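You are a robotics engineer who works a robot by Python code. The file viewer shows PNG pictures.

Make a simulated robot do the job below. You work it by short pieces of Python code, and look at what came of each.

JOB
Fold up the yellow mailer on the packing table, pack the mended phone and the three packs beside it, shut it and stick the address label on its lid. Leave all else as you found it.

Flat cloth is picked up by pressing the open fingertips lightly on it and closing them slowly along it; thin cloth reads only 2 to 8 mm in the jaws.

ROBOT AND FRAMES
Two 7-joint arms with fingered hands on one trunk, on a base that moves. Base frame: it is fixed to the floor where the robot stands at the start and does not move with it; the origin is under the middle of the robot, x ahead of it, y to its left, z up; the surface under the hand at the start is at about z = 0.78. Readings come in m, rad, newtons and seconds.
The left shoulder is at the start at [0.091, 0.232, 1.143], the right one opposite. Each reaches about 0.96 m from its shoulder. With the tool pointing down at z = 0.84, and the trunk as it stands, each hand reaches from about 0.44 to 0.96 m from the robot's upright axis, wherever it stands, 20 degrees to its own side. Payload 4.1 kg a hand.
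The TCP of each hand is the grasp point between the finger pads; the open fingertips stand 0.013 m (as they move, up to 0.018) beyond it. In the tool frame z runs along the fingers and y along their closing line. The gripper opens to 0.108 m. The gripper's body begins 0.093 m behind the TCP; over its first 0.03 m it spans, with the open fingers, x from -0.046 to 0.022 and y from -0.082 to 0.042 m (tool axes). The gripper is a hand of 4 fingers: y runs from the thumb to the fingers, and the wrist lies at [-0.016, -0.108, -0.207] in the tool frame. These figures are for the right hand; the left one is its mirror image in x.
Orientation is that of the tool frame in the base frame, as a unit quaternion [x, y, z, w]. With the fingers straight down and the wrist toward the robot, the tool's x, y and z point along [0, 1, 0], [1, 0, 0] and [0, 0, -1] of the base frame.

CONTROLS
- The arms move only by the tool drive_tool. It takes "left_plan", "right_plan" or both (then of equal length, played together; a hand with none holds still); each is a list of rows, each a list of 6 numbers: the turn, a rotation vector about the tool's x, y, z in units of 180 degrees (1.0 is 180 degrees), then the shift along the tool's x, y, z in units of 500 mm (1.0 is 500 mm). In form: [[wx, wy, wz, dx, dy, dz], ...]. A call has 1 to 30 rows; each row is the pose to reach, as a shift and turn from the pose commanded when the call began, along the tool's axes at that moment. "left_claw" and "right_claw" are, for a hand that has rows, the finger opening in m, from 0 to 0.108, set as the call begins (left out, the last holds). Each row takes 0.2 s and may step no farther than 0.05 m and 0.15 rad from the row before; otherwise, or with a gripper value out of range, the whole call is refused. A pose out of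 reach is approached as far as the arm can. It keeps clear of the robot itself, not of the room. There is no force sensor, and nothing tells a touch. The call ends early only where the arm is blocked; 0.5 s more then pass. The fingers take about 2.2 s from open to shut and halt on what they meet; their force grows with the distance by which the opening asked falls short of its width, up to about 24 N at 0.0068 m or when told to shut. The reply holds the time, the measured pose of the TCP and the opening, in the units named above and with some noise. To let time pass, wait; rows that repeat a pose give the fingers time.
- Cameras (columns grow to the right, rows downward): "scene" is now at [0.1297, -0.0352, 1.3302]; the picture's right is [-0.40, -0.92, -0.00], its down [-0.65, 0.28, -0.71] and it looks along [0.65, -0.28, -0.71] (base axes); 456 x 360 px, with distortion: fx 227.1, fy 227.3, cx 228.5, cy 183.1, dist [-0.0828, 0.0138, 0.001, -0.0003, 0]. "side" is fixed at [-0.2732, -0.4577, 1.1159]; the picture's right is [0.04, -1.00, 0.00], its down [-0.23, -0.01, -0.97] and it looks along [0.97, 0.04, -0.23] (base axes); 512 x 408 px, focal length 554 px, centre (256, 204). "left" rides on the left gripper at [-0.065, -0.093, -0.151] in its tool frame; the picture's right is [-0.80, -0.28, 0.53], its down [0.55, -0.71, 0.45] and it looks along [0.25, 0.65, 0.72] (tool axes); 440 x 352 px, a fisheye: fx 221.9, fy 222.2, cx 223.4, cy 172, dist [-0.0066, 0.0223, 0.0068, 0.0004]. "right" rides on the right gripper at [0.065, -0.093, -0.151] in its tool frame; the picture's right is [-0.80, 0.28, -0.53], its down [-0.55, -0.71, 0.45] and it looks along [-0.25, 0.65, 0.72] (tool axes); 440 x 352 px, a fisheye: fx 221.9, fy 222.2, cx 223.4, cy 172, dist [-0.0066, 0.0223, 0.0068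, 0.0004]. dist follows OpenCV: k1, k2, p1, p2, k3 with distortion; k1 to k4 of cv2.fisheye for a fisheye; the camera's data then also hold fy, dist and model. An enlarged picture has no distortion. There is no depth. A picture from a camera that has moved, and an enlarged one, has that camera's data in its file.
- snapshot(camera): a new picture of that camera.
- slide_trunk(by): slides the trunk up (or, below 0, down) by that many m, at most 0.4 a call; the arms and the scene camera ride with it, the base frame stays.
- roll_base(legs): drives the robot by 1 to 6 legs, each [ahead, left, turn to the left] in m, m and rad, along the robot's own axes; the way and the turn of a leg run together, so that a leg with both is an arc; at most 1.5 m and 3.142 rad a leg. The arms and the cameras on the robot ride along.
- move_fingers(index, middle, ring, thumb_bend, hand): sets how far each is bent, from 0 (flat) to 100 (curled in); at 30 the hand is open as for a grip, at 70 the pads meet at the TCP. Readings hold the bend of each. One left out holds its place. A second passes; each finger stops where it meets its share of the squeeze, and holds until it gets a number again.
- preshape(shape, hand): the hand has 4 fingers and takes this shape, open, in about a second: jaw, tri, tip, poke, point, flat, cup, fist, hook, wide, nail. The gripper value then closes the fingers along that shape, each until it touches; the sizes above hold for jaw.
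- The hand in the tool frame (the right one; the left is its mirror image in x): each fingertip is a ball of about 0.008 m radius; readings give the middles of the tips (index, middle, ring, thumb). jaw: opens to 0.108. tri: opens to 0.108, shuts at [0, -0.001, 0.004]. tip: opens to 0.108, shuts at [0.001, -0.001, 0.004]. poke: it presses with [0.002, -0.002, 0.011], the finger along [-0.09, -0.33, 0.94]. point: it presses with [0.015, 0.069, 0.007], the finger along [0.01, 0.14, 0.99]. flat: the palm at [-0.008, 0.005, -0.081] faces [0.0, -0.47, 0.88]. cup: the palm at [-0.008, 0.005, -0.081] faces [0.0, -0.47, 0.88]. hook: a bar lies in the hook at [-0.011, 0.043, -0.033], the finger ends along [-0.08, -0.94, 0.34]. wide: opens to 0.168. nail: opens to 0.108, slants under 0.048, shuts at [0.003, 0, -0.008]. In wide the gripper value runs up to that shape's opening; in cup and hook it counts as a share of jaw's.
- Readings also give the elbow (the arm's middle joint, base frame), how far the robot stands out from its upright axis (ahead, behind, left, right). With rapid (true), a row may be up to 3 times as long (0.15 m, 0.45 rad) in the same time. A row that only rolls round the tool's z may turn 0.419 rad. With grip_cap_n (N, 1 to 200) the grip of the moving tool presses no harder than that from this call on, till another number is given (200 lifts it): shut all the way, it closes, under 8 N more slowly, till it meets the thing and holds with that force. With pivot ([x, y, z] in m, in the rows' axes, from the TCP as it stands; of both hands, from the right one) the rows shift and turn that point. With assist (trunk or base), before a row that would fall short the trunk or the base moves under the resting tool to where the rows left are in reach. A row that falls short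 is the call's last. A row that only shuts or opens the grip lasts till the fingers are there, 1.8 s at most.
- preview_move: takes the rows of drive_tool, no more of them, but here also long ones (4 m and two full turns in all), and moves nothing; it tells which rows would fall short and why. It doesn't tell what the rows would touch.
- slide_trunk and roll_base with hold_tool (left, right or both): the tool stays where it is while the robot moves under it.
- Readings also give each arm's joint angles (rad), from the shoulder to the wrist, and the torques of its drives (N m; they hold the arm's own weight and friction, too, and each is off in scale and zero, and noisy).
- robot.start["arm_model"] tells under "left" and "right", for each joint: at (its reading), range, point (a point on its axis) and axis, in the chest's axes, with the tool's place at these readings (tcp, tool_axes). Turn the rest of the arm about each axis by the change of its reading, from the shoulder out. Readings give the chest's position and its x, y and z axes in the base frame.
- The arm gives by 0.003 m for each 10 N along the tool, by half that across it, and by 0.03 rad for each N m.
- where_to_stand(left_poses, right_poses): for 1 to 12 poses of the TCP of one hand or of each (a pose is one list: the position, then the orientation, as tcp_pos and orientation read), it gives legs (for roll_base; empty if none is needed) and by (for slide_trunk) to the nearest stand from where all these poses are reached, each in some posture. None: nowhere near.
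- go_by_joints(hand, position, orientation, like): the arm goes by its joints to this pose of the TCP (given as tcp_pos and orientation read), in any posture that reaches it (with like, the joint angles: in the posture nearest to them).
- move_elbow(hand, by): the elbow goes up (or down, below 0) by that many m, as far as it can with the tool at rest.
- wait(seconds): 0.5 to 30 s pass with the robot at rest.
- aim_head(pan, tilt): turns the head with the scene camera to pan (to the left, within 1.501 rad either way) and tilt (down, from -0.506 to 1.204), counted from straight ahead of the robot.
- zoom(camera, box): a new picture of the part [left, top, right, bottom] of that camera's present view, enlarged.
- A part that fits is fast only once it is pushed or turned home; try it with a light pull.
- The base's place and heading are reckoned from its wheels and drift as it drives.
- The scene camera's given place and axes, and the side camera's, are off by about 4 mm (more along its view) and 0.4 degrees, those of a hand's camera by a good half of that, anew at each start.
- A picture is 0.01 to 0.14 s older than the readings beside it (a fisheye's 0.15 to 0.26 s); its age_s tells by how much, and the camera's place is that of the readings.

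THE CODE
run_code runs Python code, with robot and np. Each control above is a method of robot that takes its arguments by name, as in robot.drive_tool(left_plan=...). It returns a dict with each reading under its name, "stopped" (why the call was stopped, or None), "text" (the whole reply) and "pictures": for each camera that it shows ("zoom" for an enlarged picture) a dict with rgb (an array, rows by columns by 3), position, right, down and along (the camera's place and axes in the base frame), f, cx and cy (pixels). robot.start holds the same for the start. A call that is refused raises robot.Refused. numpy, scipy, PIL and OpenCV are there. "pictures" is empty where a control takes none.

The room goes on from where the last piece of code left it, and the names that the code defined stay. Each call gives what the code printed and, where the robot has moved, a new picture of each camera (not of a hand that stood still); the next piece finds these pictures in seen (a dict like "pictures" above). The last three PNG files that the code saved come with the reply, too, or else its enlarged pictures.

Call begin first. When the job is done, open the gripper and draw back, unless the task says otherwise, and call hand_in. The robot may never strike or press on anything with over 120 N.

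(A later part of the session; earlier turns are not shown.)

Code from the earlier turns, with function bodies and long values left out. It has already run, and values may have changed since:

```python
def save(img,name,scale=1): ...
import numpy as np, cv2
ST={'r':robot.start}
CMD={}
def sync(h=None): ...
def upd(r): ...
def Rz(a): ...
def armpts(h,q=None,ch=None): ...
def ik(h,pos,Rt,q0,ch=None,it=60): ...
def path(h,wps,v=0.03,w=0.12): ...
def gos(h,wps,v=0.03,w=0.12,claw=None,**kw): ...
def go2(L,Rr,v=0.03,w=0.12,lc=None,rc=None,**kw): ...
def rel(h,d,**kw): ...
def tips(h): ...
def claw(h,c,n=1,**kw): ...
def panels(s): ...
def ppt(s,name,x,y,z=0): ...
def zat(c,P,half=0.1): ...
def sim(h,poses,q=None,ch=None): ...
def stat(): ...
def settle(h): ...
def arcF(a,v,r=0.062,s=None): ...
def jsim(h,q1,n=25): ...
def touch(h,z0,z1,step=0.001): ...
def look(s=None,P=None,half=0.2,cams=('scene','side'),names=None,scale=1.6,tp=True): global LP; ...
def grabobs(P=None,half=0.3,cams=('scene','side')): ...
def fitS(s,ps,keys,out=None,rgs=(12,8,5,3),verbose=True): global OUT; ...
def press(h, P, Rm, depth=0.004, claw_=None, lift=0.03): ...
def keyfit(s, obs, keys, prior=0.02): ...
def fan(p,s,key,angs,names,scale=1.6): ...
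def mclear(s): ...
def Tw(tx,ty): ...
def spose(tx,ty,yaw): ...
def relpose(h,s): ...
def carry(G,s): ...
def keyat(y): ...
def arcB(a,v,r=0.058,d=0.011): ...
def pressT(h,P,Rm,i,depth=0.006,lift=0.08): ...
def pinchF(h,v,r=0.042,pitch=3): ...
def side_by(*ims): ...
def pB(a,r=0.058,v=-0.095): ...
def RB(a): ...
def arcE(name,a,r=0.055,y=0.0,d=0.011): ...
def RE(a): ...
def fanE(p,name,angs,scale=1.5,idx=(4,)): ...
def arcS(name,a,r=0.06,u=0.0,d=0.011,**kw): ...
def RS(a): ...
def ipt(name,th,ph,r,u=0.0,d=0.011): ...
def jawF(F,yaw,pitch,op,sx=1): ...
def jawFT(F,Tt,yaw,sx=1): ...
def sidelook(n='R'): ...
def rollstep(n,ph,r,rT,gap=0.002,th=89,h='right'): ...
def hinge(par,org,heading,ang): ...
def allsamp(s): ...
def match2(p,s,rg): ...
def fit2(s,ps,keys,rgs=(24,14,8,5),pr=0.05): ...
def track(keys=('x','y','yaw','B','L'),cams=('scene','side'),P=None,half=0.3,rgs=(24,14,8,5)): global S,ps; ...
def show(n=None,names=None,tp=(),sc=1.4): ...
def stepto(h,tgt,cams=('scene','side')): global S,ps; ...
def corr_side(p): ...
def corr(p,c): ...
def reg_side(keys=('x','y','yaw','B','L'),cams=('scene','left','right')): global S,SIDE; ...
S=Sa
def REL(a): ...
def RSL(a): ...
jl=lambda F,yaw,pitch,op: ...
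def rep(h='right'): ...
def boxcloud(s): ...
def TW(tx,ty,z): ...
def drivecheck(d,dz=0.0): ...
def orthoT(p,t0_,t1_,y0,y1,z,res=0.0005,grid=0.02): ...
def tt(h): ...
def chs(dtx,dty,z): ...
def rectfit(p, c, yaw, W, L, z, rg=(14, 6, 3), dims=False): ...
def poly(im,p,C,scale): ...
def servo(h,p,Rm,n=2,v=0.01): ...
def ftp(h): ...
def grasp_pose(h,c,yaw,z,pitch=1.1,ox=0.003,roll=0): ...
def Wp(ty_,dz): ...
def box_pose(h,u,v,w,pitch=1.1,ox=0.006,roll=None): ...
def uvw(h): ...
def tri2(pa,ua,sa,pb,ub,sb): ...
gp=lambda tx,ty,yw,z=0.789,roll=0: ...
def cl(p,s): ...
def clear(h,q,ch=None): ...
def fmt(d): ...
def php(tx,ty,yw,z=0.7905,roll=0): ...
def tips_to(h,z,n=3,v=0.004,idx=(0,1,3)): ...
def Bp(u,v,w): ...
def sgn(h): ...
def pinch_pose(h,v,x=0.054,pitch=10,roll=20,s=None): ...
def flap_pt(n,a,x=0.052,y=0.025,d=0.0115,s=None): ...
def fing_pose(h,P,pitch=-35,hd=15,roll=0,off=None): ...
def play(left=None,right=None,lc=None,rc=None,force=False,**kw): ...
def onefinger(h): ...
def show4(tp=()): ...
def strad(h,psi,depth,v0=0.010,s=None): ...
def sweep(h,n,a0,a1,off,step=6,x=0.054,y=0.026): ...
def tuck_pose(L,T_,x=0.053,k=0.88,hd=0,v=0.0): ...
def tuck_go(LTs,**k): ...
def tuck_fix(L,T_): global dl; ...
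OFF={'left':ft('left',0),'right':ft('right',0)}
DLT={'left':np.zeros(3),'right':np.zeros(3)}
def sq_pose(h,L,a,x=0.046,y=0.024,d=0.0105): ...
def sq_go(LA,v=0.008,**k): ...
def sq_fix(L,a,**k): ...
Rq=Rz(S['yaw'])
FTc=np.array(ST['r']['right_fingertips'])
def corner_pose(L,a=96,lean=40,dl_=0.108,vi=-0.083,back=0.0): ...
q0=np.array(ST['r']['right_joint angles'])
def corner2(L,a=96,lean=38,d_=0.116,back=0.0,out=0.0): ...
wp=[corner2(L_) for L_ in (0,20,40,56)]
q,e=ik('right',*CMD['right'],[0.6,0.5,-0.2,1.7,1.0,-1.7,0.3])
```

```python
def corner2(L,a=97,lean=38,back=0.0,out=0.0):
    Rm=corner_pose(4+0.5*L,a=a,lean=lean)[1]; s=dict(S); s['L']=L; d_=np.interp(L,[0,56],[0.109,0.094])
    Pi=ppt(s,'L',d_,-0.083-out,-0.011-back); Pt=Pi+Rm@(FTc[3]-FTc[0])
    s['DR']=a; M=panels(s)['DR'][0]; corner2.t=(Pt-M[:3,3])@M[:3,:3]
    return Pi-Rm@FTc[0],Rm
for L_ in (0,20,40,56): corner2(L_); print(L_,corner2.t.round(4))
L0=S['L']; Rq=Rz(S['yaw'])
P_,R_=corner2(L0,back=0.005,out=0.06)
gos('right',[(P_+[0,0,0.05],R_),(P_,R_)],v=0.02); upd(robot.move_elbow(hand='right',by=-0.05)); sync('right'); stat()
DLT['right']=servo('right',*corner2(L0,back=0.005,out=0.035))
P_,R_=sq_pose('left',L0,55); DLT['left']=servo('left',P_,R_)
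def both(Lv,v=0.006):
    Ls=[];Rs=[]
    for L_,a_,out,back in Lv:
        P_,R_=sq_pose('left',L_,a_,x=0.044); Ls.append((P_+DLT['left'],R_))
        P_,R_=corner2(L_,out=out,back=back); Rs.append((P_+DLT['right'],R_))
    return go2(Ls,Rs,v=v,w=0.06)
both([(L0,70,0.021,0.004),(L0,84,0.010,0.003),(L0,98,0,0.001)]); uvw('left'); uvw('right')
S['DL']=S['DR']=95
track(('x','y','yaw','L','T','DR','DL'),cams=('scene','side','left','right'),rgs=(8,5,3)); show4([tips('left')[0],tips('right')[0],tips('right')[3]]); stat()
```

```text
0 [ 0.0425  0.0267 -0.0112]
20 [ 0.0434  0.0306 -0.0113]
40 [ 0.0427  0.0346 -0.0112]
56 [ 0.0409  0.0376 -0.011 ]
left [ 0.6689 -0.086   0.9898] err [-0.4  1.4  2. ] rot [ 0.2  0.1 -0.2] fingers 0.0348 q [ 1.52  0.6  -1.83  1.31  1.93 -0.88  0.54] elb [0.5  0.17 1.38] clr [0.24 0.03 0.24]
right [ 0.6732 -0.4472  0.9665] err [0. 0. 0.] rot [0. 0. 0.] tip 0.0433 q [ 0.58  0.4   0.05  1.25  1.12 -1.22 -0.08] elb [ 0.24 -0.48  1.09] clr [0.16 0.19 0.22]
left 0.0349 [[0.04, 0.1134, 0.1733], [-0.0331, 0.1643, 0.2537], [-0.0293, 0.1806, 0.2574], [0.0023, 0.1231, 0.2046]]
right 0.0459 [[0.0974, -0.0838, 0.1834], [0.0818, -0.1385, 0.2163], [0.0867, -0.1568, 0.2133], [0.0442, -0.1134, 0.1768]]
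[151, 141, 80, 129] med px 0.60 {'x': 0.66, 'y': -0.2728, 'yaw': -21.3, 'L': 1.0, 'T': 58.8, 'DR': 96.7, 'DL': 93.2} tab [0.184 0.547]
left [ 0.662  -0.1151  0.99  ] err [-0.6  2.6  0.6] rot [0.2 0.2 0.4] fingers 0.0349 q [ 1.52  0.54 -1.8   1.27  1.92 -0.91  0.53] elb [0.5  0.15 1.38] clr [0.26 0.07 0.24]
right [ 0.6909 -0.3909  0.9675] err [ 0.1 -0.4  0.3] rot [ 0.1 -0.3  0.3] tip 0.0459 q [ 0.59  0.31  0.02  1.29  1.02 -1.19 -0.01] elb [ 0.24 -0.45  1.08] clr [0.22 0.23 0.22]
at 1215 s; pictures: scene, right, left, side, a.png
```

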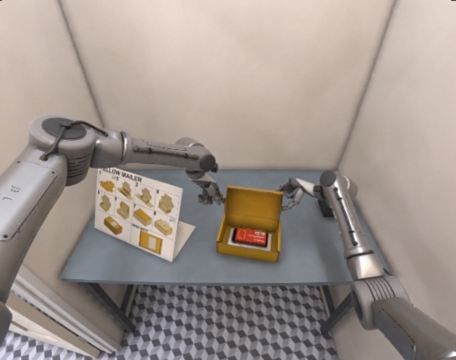

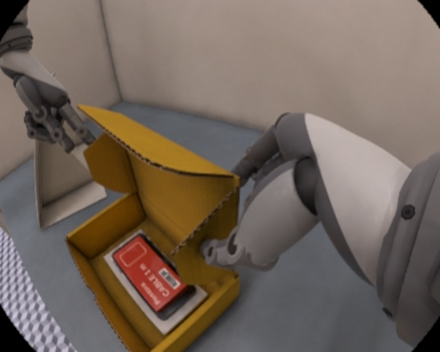

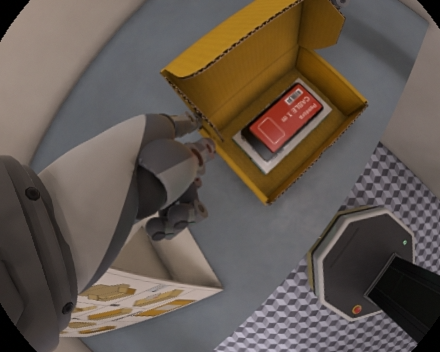

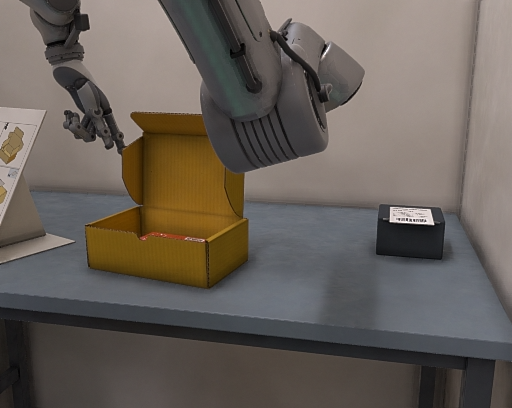

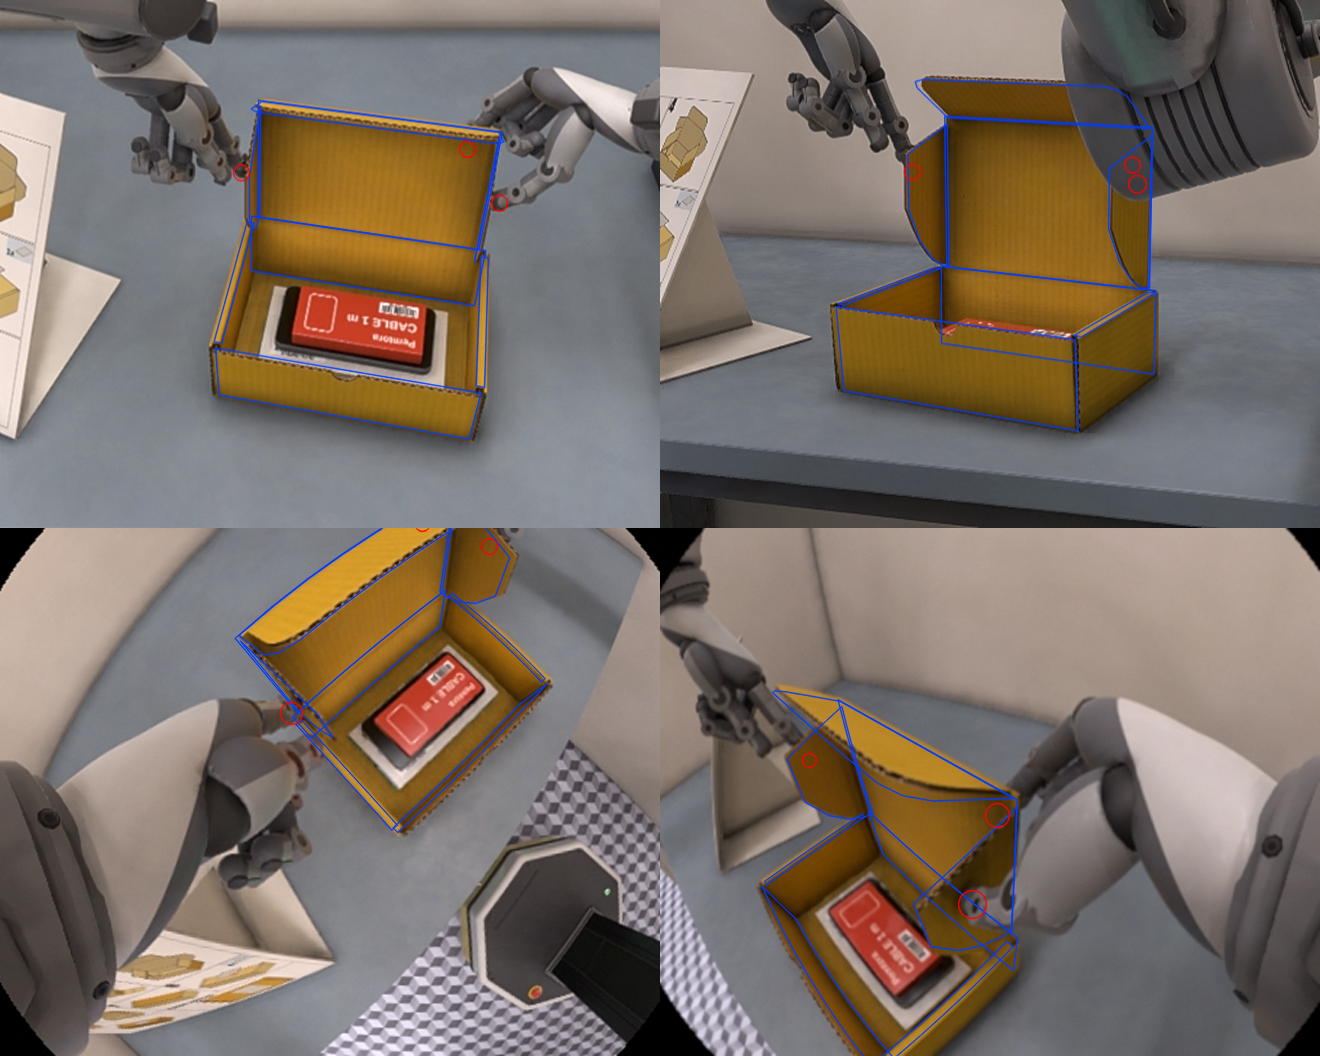

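```python
both([(L0,101,0,0.0)]+[(L_,101,0,0) for L_ in (5,10,15)],v=0.004); S['L']=13
track(('x','y','yaw','L','T','DR','DL'),cams=('scene','side','left','right'),rgs=(14,8,5,3)); uvw('left'); uvw('right')
if S['L']>9:
    both([(L_,101,0,0) for L_ in (20,25,29)],v=0.004); S['L']=27
    track(('x','y','yaw','L','T','DR','DL'),cams=('scene','side','left','right'),rgs=(14,8,5,3)); uvw('left'); uvw('right')
show4([tips('left')[0],tips('right')[0],tips('right')[3]])
```

```text
[143, 121, 92, 128] med px 0.56 {'x': 0.6597, 'y': -0.2724, 'yaw': -21.4, 'L': 11.9, 'T': 57.0, 'DR': 95.9, 'DL': 97.7} tab [0.184 0.547]
left 0.0349 [[0.0162, 0.1101, 0.1608], [-0.057, 0.1608, 0.2412], [-0.0533, 0.1771, 0.2449], [-0.0215, 0.1197, 0.1921]]
right 0.0444 [[0.0704, -0.0844, 0.1807], [0.0504, -0.1389, 0.2114], [0.0556, -0.1572, 0.2091], [0.0183, -0.1138, 0.1674]]
[138, 111, 119, 126] med px 0.46 {'x': 0.6594, 'y': -0.2722, 'yaw': -21.3, 'L': 24.4, 'T': 54.5, 'DR': 99.3, 'DL': 95.4} tab [0.183 0.547]
left 0.0349 [[-0.0022, 0.1108, 0.1418], [-0.0752, 0.1619, 0.2222], [-0.0714, 0.1782, 0.2259], [-0.0399, 0.1207, 0.1731]]
right 0.0463 [[0.0469, -0.084, 0.1729], [0.0231, -0.1383, 0.2012], [0.0284, -0.1566, 0.1996], [-0.0024, -0.112, 0.1529]]
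at 1220 s; pictures: scene, right, left, side, a.png
```

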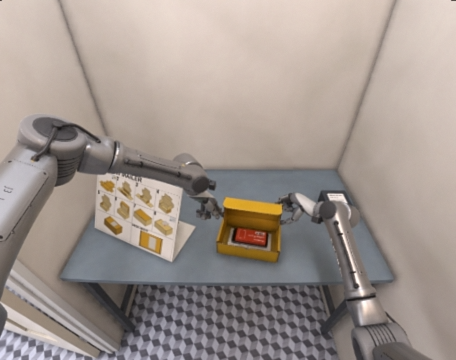

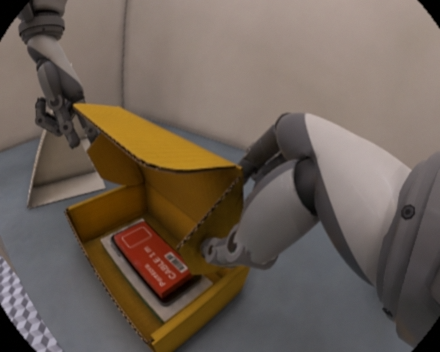

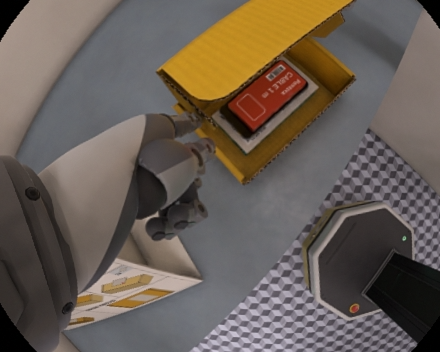

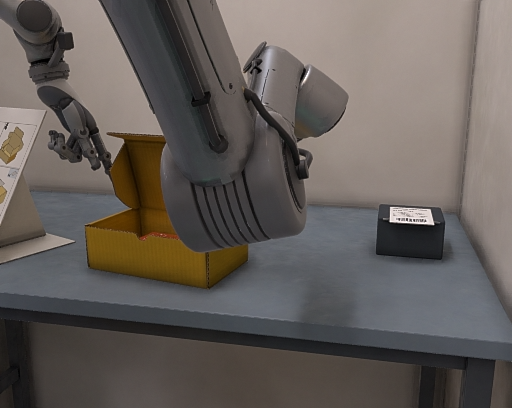

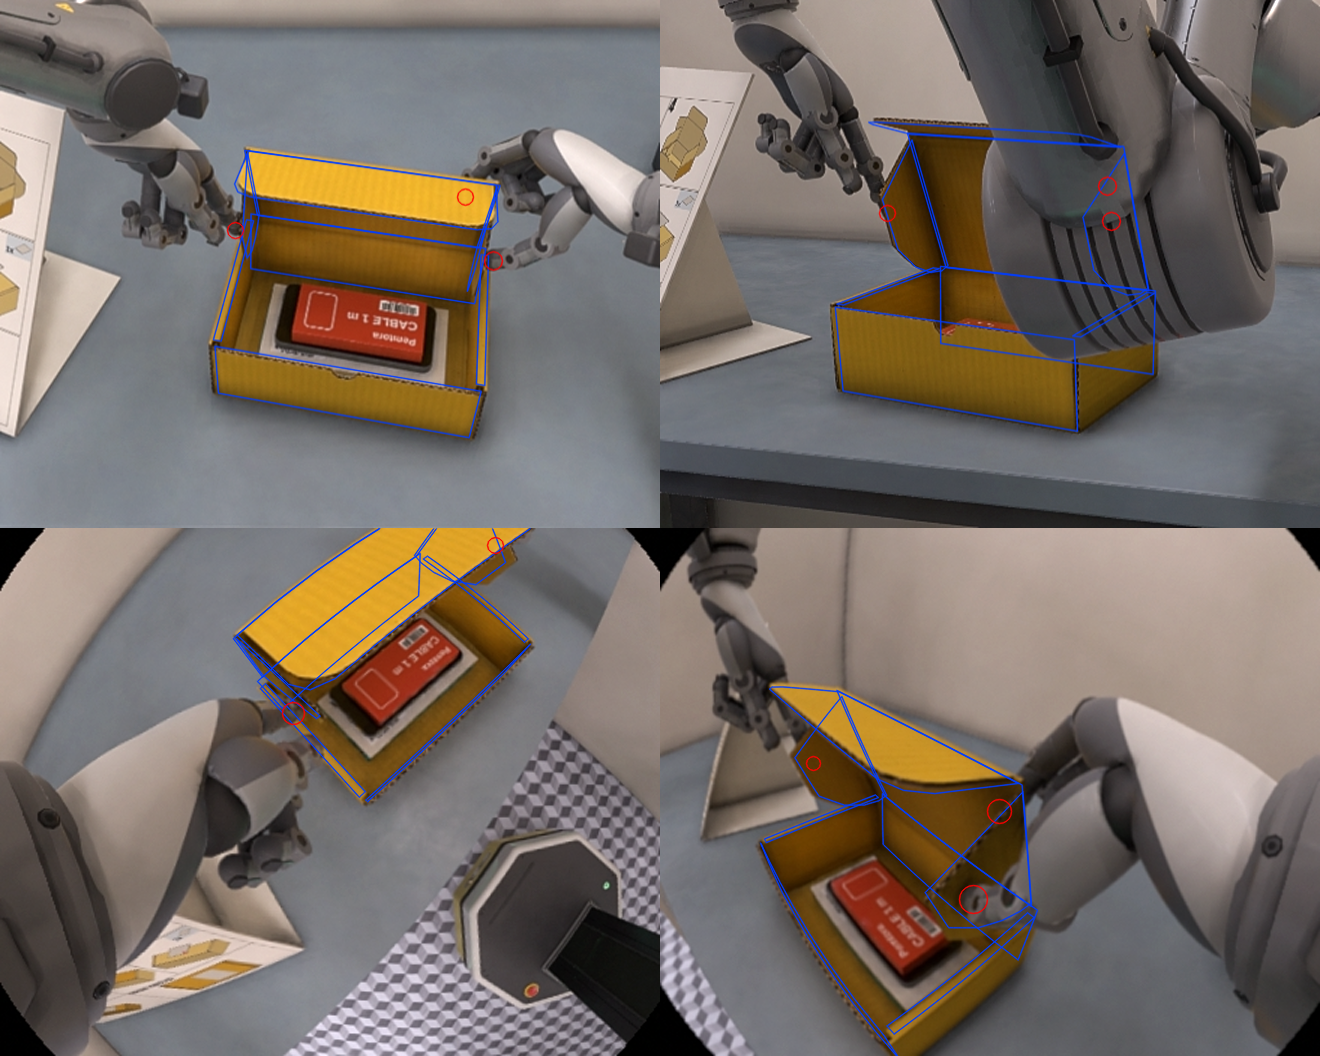

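```python
import inspect
print(S)
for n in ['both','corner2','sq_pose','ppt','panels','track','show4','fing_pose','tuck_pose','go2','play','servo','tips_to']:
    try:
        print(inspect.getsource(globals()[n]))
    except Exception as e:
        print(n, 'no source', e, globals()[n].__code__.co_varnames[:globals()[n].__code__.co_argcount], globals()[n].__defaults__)
print(DLT)
print(uvw('left')); print(uvw('right'))
```

```text
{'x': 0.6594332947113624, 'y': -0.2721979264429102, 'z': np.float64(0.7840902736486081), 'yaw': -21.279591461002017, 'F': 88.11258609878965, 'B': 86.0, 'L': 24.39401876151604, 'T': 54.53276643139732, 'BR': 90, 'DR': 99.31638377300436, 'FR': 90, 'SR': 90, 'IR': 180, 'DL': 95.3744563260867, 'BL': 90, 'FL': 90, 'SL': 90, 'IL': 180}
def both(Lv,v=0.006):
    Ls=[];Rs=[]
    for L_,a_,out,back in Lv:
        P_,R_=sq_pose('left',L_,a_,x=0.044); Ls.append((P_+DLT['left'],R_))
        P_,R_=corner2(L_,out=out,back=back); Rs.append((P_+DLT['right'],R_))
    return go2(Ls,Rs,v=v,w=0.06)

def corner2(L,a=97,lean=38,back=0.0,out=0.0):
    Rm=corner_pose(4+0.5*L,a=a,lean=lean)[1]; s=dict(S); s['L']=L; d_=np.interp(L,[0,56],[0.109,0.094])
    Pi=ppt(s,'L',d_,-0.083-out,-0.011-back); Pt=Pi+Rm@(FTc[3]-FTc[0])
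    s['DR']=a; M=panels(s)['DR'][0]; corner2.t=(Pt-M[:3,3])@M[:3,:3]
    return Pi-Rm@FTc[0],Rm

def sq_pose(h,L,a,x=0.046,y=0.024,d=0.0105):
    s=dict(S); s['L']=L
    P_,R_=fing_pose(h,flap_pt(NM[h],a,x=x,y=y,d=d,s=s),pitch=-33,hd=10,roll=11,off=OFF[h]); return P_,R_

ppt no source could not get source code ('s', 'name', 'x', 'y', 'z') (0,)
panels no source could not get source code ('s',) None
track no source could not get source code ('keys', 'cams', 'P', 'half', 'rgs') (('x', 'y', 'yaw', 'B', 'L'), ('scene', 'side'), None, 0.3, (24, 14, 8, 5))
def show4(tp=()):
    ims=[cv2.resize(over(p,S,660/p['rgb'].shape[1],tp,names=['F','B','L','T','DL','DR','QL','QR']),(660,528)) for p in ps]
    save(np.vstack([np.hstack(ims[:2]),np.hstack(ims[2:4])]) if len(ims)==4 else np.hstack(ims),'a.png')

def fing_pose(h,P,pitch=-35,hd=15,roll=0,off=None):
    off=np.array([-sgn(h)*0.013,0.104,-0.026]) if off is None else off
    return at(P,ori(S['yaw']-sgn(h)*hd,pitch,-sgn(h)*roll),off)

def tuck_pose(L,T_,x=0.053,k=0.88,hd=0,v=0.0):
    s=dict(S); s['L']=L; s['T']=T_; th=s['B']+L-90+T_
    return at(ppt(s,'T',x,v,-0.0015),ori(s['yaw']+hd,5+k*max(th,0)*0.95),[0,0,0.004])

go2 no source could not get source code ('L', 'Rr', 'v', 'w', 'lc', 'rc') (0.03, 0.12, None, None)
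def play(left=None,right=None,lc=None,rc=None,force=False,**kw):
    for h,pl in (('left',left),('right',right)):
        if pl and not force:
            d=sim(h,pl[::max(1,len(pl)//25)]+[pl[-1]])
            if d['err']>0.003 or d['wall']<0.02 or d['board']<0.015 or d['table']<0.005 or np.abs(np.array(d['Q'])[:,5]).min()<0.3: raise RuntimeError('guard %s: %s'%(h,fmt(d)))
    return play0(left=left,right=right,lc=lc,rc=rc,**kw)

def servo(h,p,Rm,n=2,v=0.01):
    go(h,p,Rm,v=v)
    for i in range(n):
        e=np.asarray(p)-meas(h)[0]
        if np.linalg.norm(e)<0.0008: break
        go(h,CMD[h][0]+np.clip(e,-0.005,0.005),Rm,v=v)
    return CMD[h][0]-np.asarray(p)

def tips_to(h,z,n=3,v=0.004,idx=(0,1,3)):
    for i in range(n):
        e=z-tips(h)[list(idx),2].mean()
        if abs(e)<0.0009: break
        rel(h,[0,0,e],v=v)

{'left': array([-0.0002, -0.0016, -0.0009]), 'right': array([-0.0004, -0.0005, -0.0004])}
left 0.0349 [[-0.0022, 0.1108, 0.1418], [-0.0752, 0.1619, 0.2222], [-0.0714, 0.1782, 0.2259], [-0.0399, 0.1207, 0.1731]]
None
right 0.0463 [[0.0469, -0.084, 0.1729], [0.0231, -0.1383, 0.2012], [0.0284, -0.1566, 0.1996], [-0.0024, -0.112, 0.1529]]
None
at 1220 s; pictures: none, as the robot has not moved
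```

```python
track(('x','y','yaw','L','T','DR','DL'),cams=('scene','side','left','right'),rgs=(14,8,5,3))
print(S)
show4([*tips('left')[[0]],*tips('right')[[0,3]]])
stat()
```

```text
[134, 111, 119, 131] med px 0.44 {'x': 0.6593, 'y': -0.2722, 'yaw': -21.3, 'L': 24.4, 'T': 54.6, 'DR': 99.2, 'DL': 95.5} tab [0.183 0.547]
{'x': 0.6592882002223159, 'y': -0.2722396279891115, 'z': np.float64(0.7840902736486081), 'yaw': -21.271910036990224, 'F': 88.11258609878965, 'B': 86.0, 'L': 24.357396517068313, 'T': 54.60503499835898, 'BR': 90, 'DR': 99.17612929719616, 'FR': 90, 'SR': 90, 'IR': 180, 'DL': 95.4755579103656, 'BL': 90, 'FL': 90, 'SL': 90, 'IL': 180}
left [ 0.6211 -0.102   0.9585] err [-0.8  2.5 -0.3] rot [0.2 0.2 0.5] fingers 0.0349 q [ 1.52  0.59 -1.9   1.46  1.83 -0.78  0.67] elb [0.5  0.17 1.38] clr [0.25 0.07 0.21]
right [ 0.6435 -0.3727  0.9507] err [ 0.6 -0.3  2.2] rot [-0.2 -0.1 -0.3] tip 0.0463 q [ 0.35  0.25  0.01  1.59  0.94 -1.04 -0.13] elb [ 0.17 -0.43  1.03] clr [0.24 0.24 0.21]
at 1220 s; pictures: a.png
```

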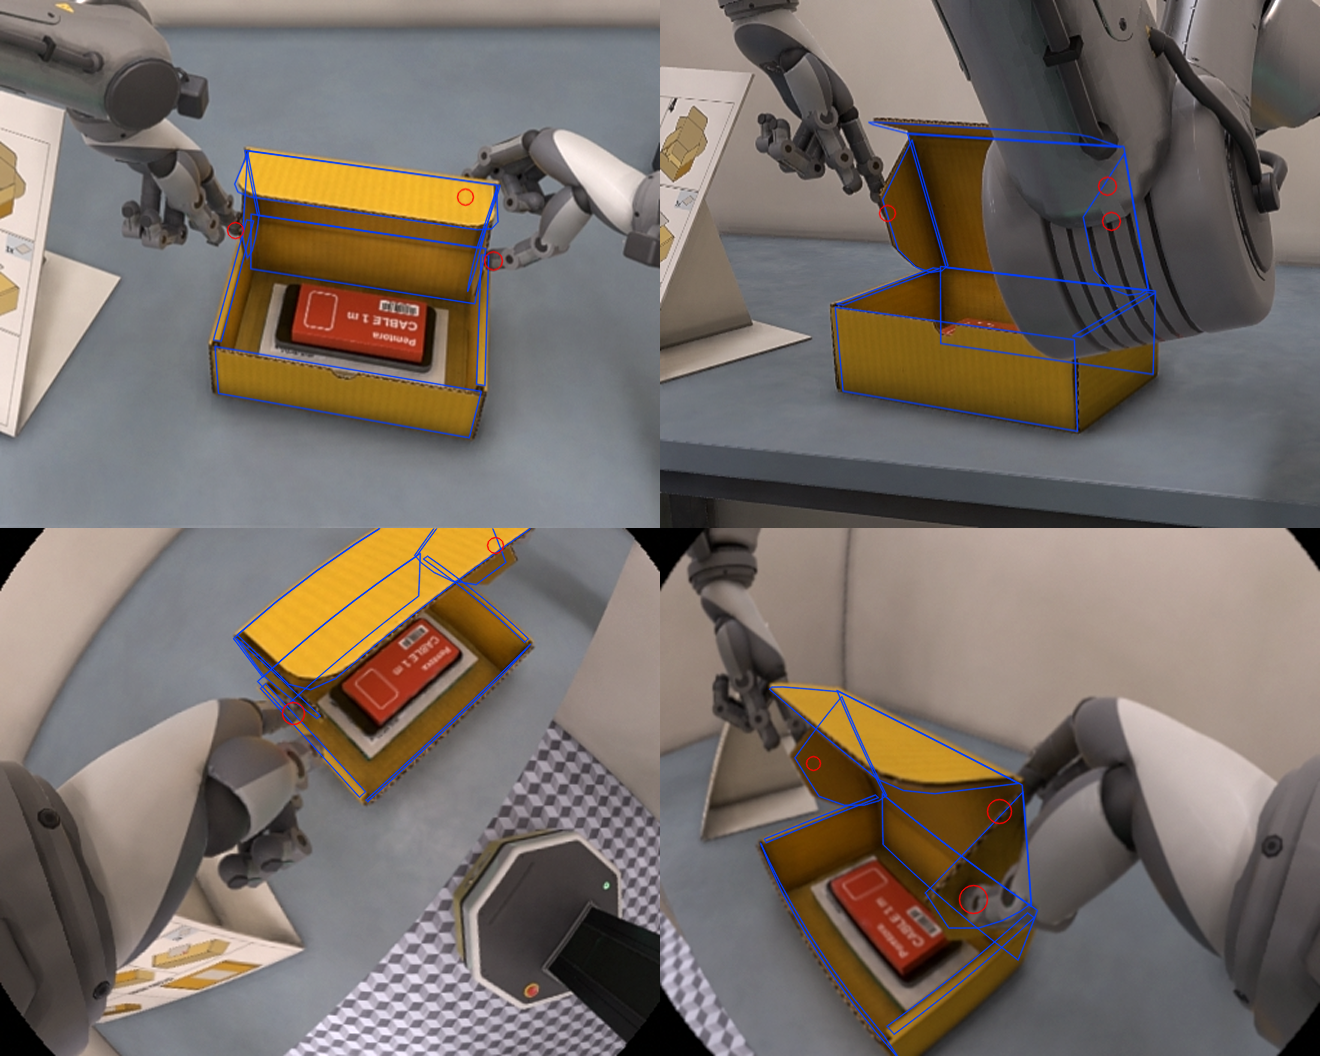

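```python
P=panels(S)
print(type(P['DL']), len(P['DL']))
print(np.round(P['DL'][1],4)); print(np.round(P['DR'][1],4)); print(np.round(P['T'][1],4))
def loc(name,Pw,s=None):
    s=S if s is None else s
    M=panels(s)[name][0]; return (Pw-M[:3,3])@M[:3,:3]
print('left idx on DL',loc('DL',tips('left')[0]),'right thumb on DR',loc('DR',tips('right')[3]),'right idx on L',loc('L',tips('right')[0]))
def box(Pw,s=None):
    s=S if s is None else s
    c,sn=np.cos(np.radians(s['yaw'])),np.sin(np.radians(s['yaw'])); d=np.asarray(Pw)-[s['x'],s['y'],s['z']]
    return np.stack([d[...,0]*c+d[...,1]*sn,-d[...,0]*sn+d[...,1]*c,d[...,2]],-1)
for Lc in (29,36,43,50,57,62):
    s=dict(S); s['L']=Lc-4.5; s['DL']=96; s['DR']=99
    Pl,Rl=sq_pose('left',Lc-3,101,x=0.042); tl=Pl+Rl@OFF['left']
    Pr,Rr=corner2(Lc); tr=Pr+Rr@FTc[3]
    M,poly_=panels(s)['DL'][:2]
    W=np.array([M[:3,:3]@[p[0],p[1],0]+M[:3,3] for p in poly_])
    print(Lc,'L tip',np.round(box(tl),4),np.round(loc('DL',tl,s),4),'R thumb',np.round(box(tr),4),np.round(loc('DR',tr,s),4))
    print('   DL poly',np.round(box(W)[:,[0,2]],3).tolist())
```

```text
<class 'tuple'> 2
[[ 0.     0.071]
 [ 0.012  0.069]
 [ 0.03   0.059]
 [ 0.05   0.04 ]
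 [ 0.068  0.009]
 [ 0.068 -0.042]
 [ 0.    -0.065]]
[[ 0.    -0.071]
 [ 0.012 -0.069]
 [ 0.03  -0.059]
 [ 0.05  -0.04 ]
 [ 0.068 -0.009]
 [ 0.068  0.042]
 [ 0.     0.065]]
[[ 0.     -0.105 ]
 [ 0.056  -0.105 ]
 [ 0.067  -0.1   ]
 [ 0.0715 -0.089 ]
 [ 0.0715  0.089 ]
 [ 0.067   0.1   ]
 [ 0.056   0.105 ]
 [ 0.      0.105 ]]
left idx on DL [ 0.0536 -0.0185 -0.0096] right thumb on DR [ 0.0493  0.029  -0.0135] right idx on L [ 0.1031 -0.0839 -0.0042]
29 L tip [0.0044 0.1088 0.1487] [ 0.0451 -0.0228 -0.0071] R thumb [-0.004  -0.1124  0.1518] [ 0.0509  0.0287 -0.0141]
   DL poly [[0.08, 0.077], [0.068, 0.074], [0.048, 0.078], [0.023, 0.088], [-0.005, 0.111], [-0.023, 0.159], [0.032, 0.204]]
36 L tip [-0.004   0.1088  0.1389] [ 0.0451 -0.0228 -0.0071] R thumb [-0.0131 -0.1124  0.1423] [ 0.0507  0.0301 -0.014 ]
   DL poly [[0.08, 0.077], [0.068, 0.073], [0.048, 0.074], [0.021, 0.081], [-0.009, 0.1], [-0.032, 0.146], [0.017, 0.197]]
43 L tip [-0.0111  0.1088  0.1281] [ 0.0451 -0.0228 -0.0071] R thumb [-0.0211 -0.1124  0.1318] [ 0.0503  0.0315 -0.014 ]
   DL poly [[0.08, 0.077], [0.069, 0.072], [0.048, 0.07], [0.021, 0.074], [-0.011, 0.089], [-0.04, 0.131], [0.003, 0.189]]
50 L tip [-0.0169  0.1088  0.1166] [ 0.0451 -0.0228 -0.0071] R thumb [-0.0276 -0.1124  0.1204] [ 0.0497  0.0329 -0.0139]
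   DL poly [[0.079, 0.077], [0.069, 0.07], [0.049, 0.066], [0.022, 0.067], [-0.012, 0.078], [-0.046, 0.116], [-0.011, 0.178]]
57 L tip [-0.0212  0.1088  0.1044] [ 0.0451 -0.0228 -0.0071] R thumb [-0.033  -0.1124  0.1086] [ 0.0489  0.0345 -0.0137]
   DL poly [[0.079, 0.076], [0.07, 0.069], [0.051, 0.062], [0.023, 0.06], [-0.012, 0.067], [-0.05, 0.101], [-0.023, 0.167]]
62 L tip [-0.0233  0.1088  0.0955] [ 0.0451 -0.0228 -0.0071] R thumb [-0.0369 -0.1124  0.1004] [ 0.0483  0.0367 -0.0136]
   DL poly [[0.079, 0.076], [0.071, 0.068], [0.052, 0.059], [0.025, 0.055], [-0.011, 0.059], [-0.052, 0.089], [-0.03, 0.157]]
at 1220 s; pictures: none, as the robot has not moved
```

```python
def both2(Lv,v=0.004):
    Ls=[];Rs=[]
    for L_,dl,x_,a_,out,back in Lv:
        P_,R_=sq_pose('left',L_-dl,a_,x=x_); Ls.append((P_+DLT['left'],R_))
        P_,R_=corner2(L_,out=out,back=back); Rs.append((P_+DLT['right'],R_))
    return go2(Ls,Rs,v=v,w=0.06)
S0=dict(S)
both2([(32,1.5,0.043,102,0,0),(35,3,0.043,102,0,0),(39,3,0.043,102,0,0)])
S['L']=34.5
track(('x','y','yaw','L','T','DR','DL'),cams=('scene','side','left','right'),rgs=(14,8,5,3))
show4([*tips('left')[[0]],*tips('right')[[0,3]]])
print('left idx on DL',loc('DL',tips('left')[0]),'right thumb on DR',loc('DR',tips('right')[3]),'right idx on L',loc('L',tips('right')[0]))
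```

```text
[133, 95, 84, 93] med px 0.52 {'x': 0.6537, 'y': -0.2694, 'yaw': -24.0, 'L': 28.9, 'T': 55.8, 'DR': 204.6, 'DL': 96.8} tab [0.177 0.549]
left idx on DL [ 0.0559 -0.0175 -0.0085] right thumb on DR [-0.0236  0.0209 -0.0446] right idx on L [ 0.0955 -0.0841 -0.0015]
at 1222 s; pictures: scene, right, left, side, a.png
```

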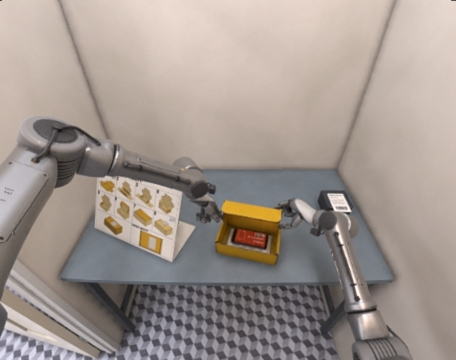

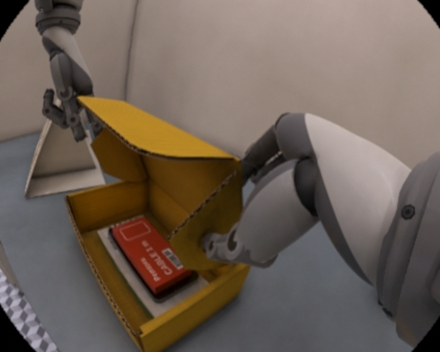

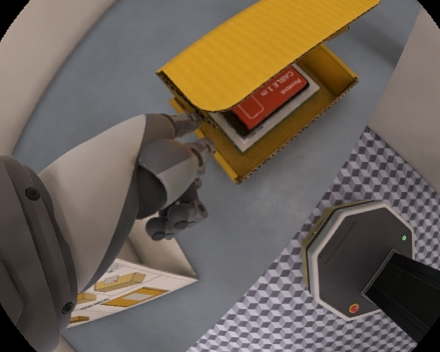

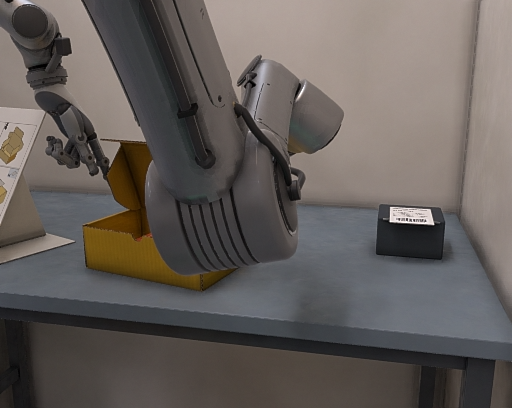

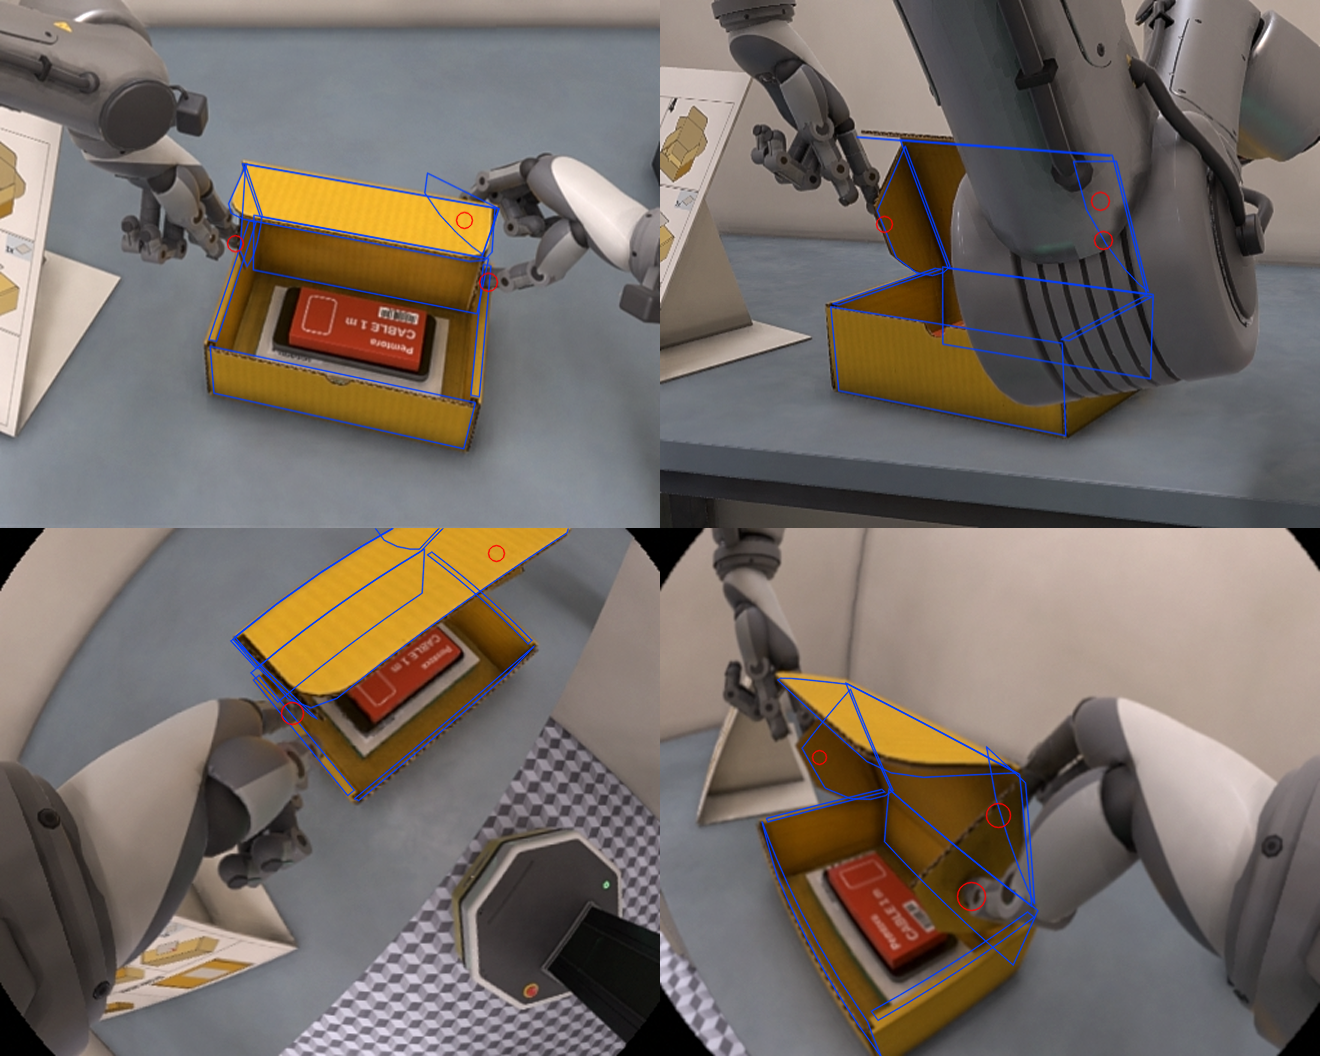

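```python
S['DR']=101
track(('x','y','yaw','B','L','T','DR','DL'),cams=('scene','side','left','right'),rgs=(6,4,3))
def Wb(u,v,w,s=None):
    s=S if s is None else s
    c,sn=np.cos(np.radians(s['yaw'])),np.sin(np.radians(s['yaw']))
    return np.array([s['x']+u*c-v*sn,s['y']+u*sn+v*c,s['z']+w])
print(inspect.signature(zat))
z1=zat('right',Wb(0.04,-0.107,0.08),0.06); z2=zat('right',Wb(0.05,0.107,0.08),0.06); z3=zat('side',Wb(0.05,0.107,0.08),0.06); z4=zat('scene',Wb(0.04,-0.107,0.08),0.07)
ims=[cv2.resize(z['rgb'],(660,528)) for z in (z1,z2,z3,z4)]
save(np.vstack([np.hstack(ims[:2]),np.hstack(ims[2:])]),'a.png')
```

```text
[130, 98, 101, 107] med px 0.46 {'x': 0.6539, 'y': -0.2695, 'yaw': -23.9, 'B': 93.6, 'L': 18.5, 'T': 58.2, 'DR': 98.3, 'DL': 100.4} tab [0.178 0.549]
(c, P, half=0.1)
at 1222 s; pictures: a.png
```

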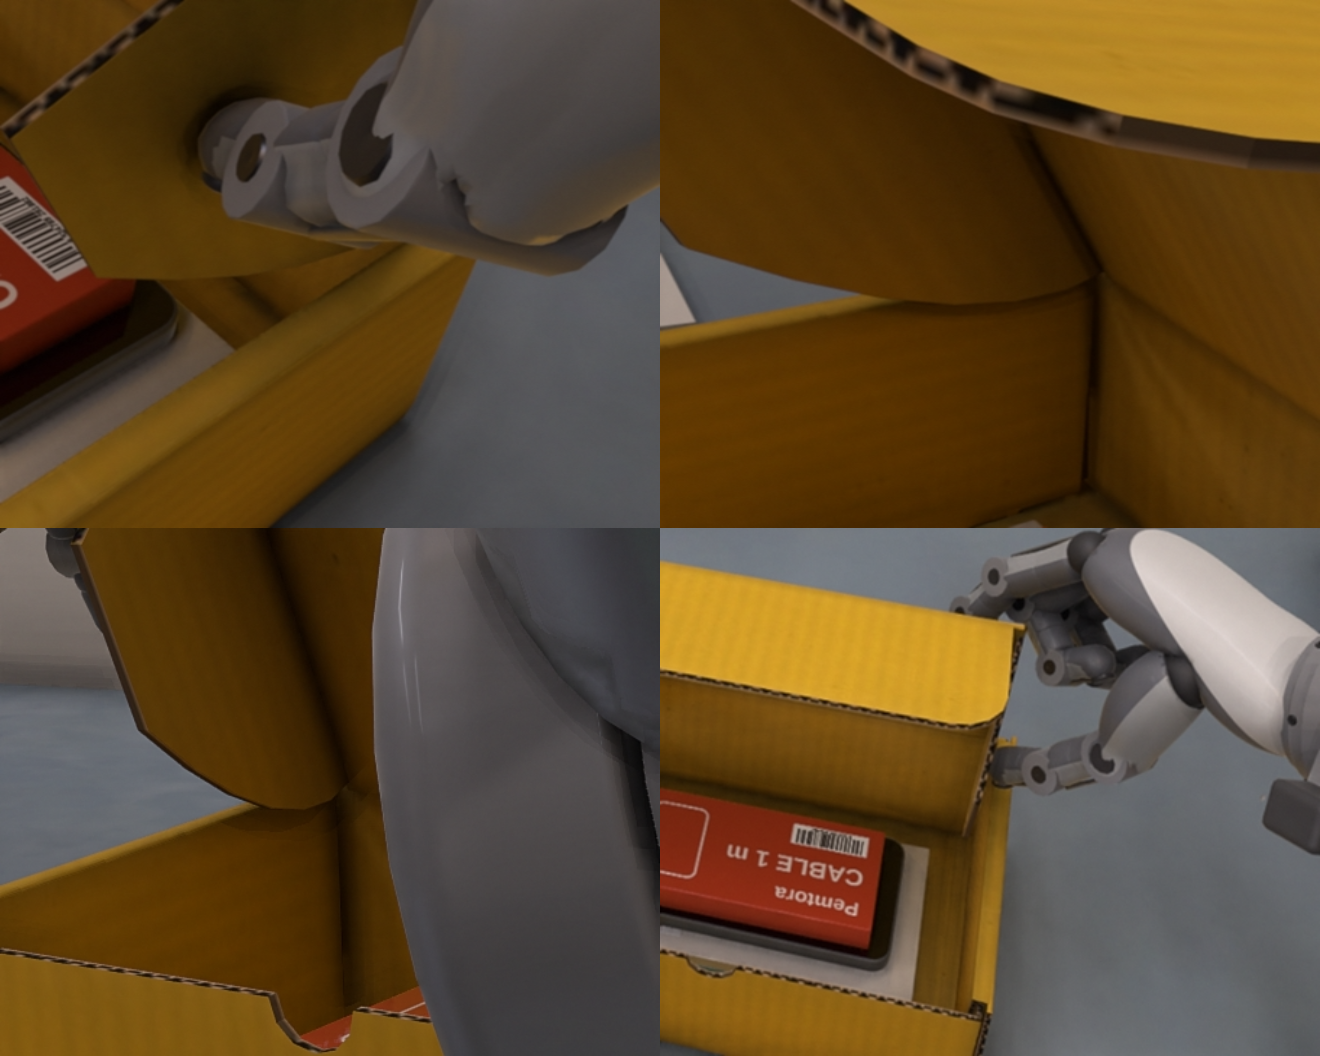

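```python
ev=Wb(0,1,0)-Wb(0,0,0); eu=Wb(1,0,0)-Wb(0,0,0)
rel('left',ev*0.022,v=0.006)
S['DL']=88
track(('x','y','yaw','B','L','T','DR','DL'),cams=('scene','side','left','right'),rgs=(8,5,3))
z1=zat('left',Wb(0.02,0.107,0.09),0.07); z2=zat('right',Wb(0.03,0.107,0.09),0.08); z3=zat('side',Wb(0.03,0.107,0.09),0.08); z4=zat('scene',Wb(0.02,0.107,0.09),0.08)
ims=[cv2.resize(z['rgb'],(660,528)) for z in (z1,z2,z3,z4)]
save(np.vstack([np.hstack(ims[:2]),np.hstack(ims[2:])]),'b.png')
show4([*tips('left')[[0]],*tips('right')[[0,3]]])
print('left idx on DL',loc('DL',tips('left')[0]))
```

```text
[133, 95, 107, 112] med px 0.37 {'x': 0.6538, 'y': -0.2692, 'yaw': -24.2, 'B': 94.2, 'L': 17.2, 'T': 58.8, 'DR': 98.6, 'DL': 85.5} tab [0.177 0.549]
left idx on DL [ 0.0529 -0.0089 -0.0193]
at 1223 s; pictures: scene, left, side, b.png, a.png
```

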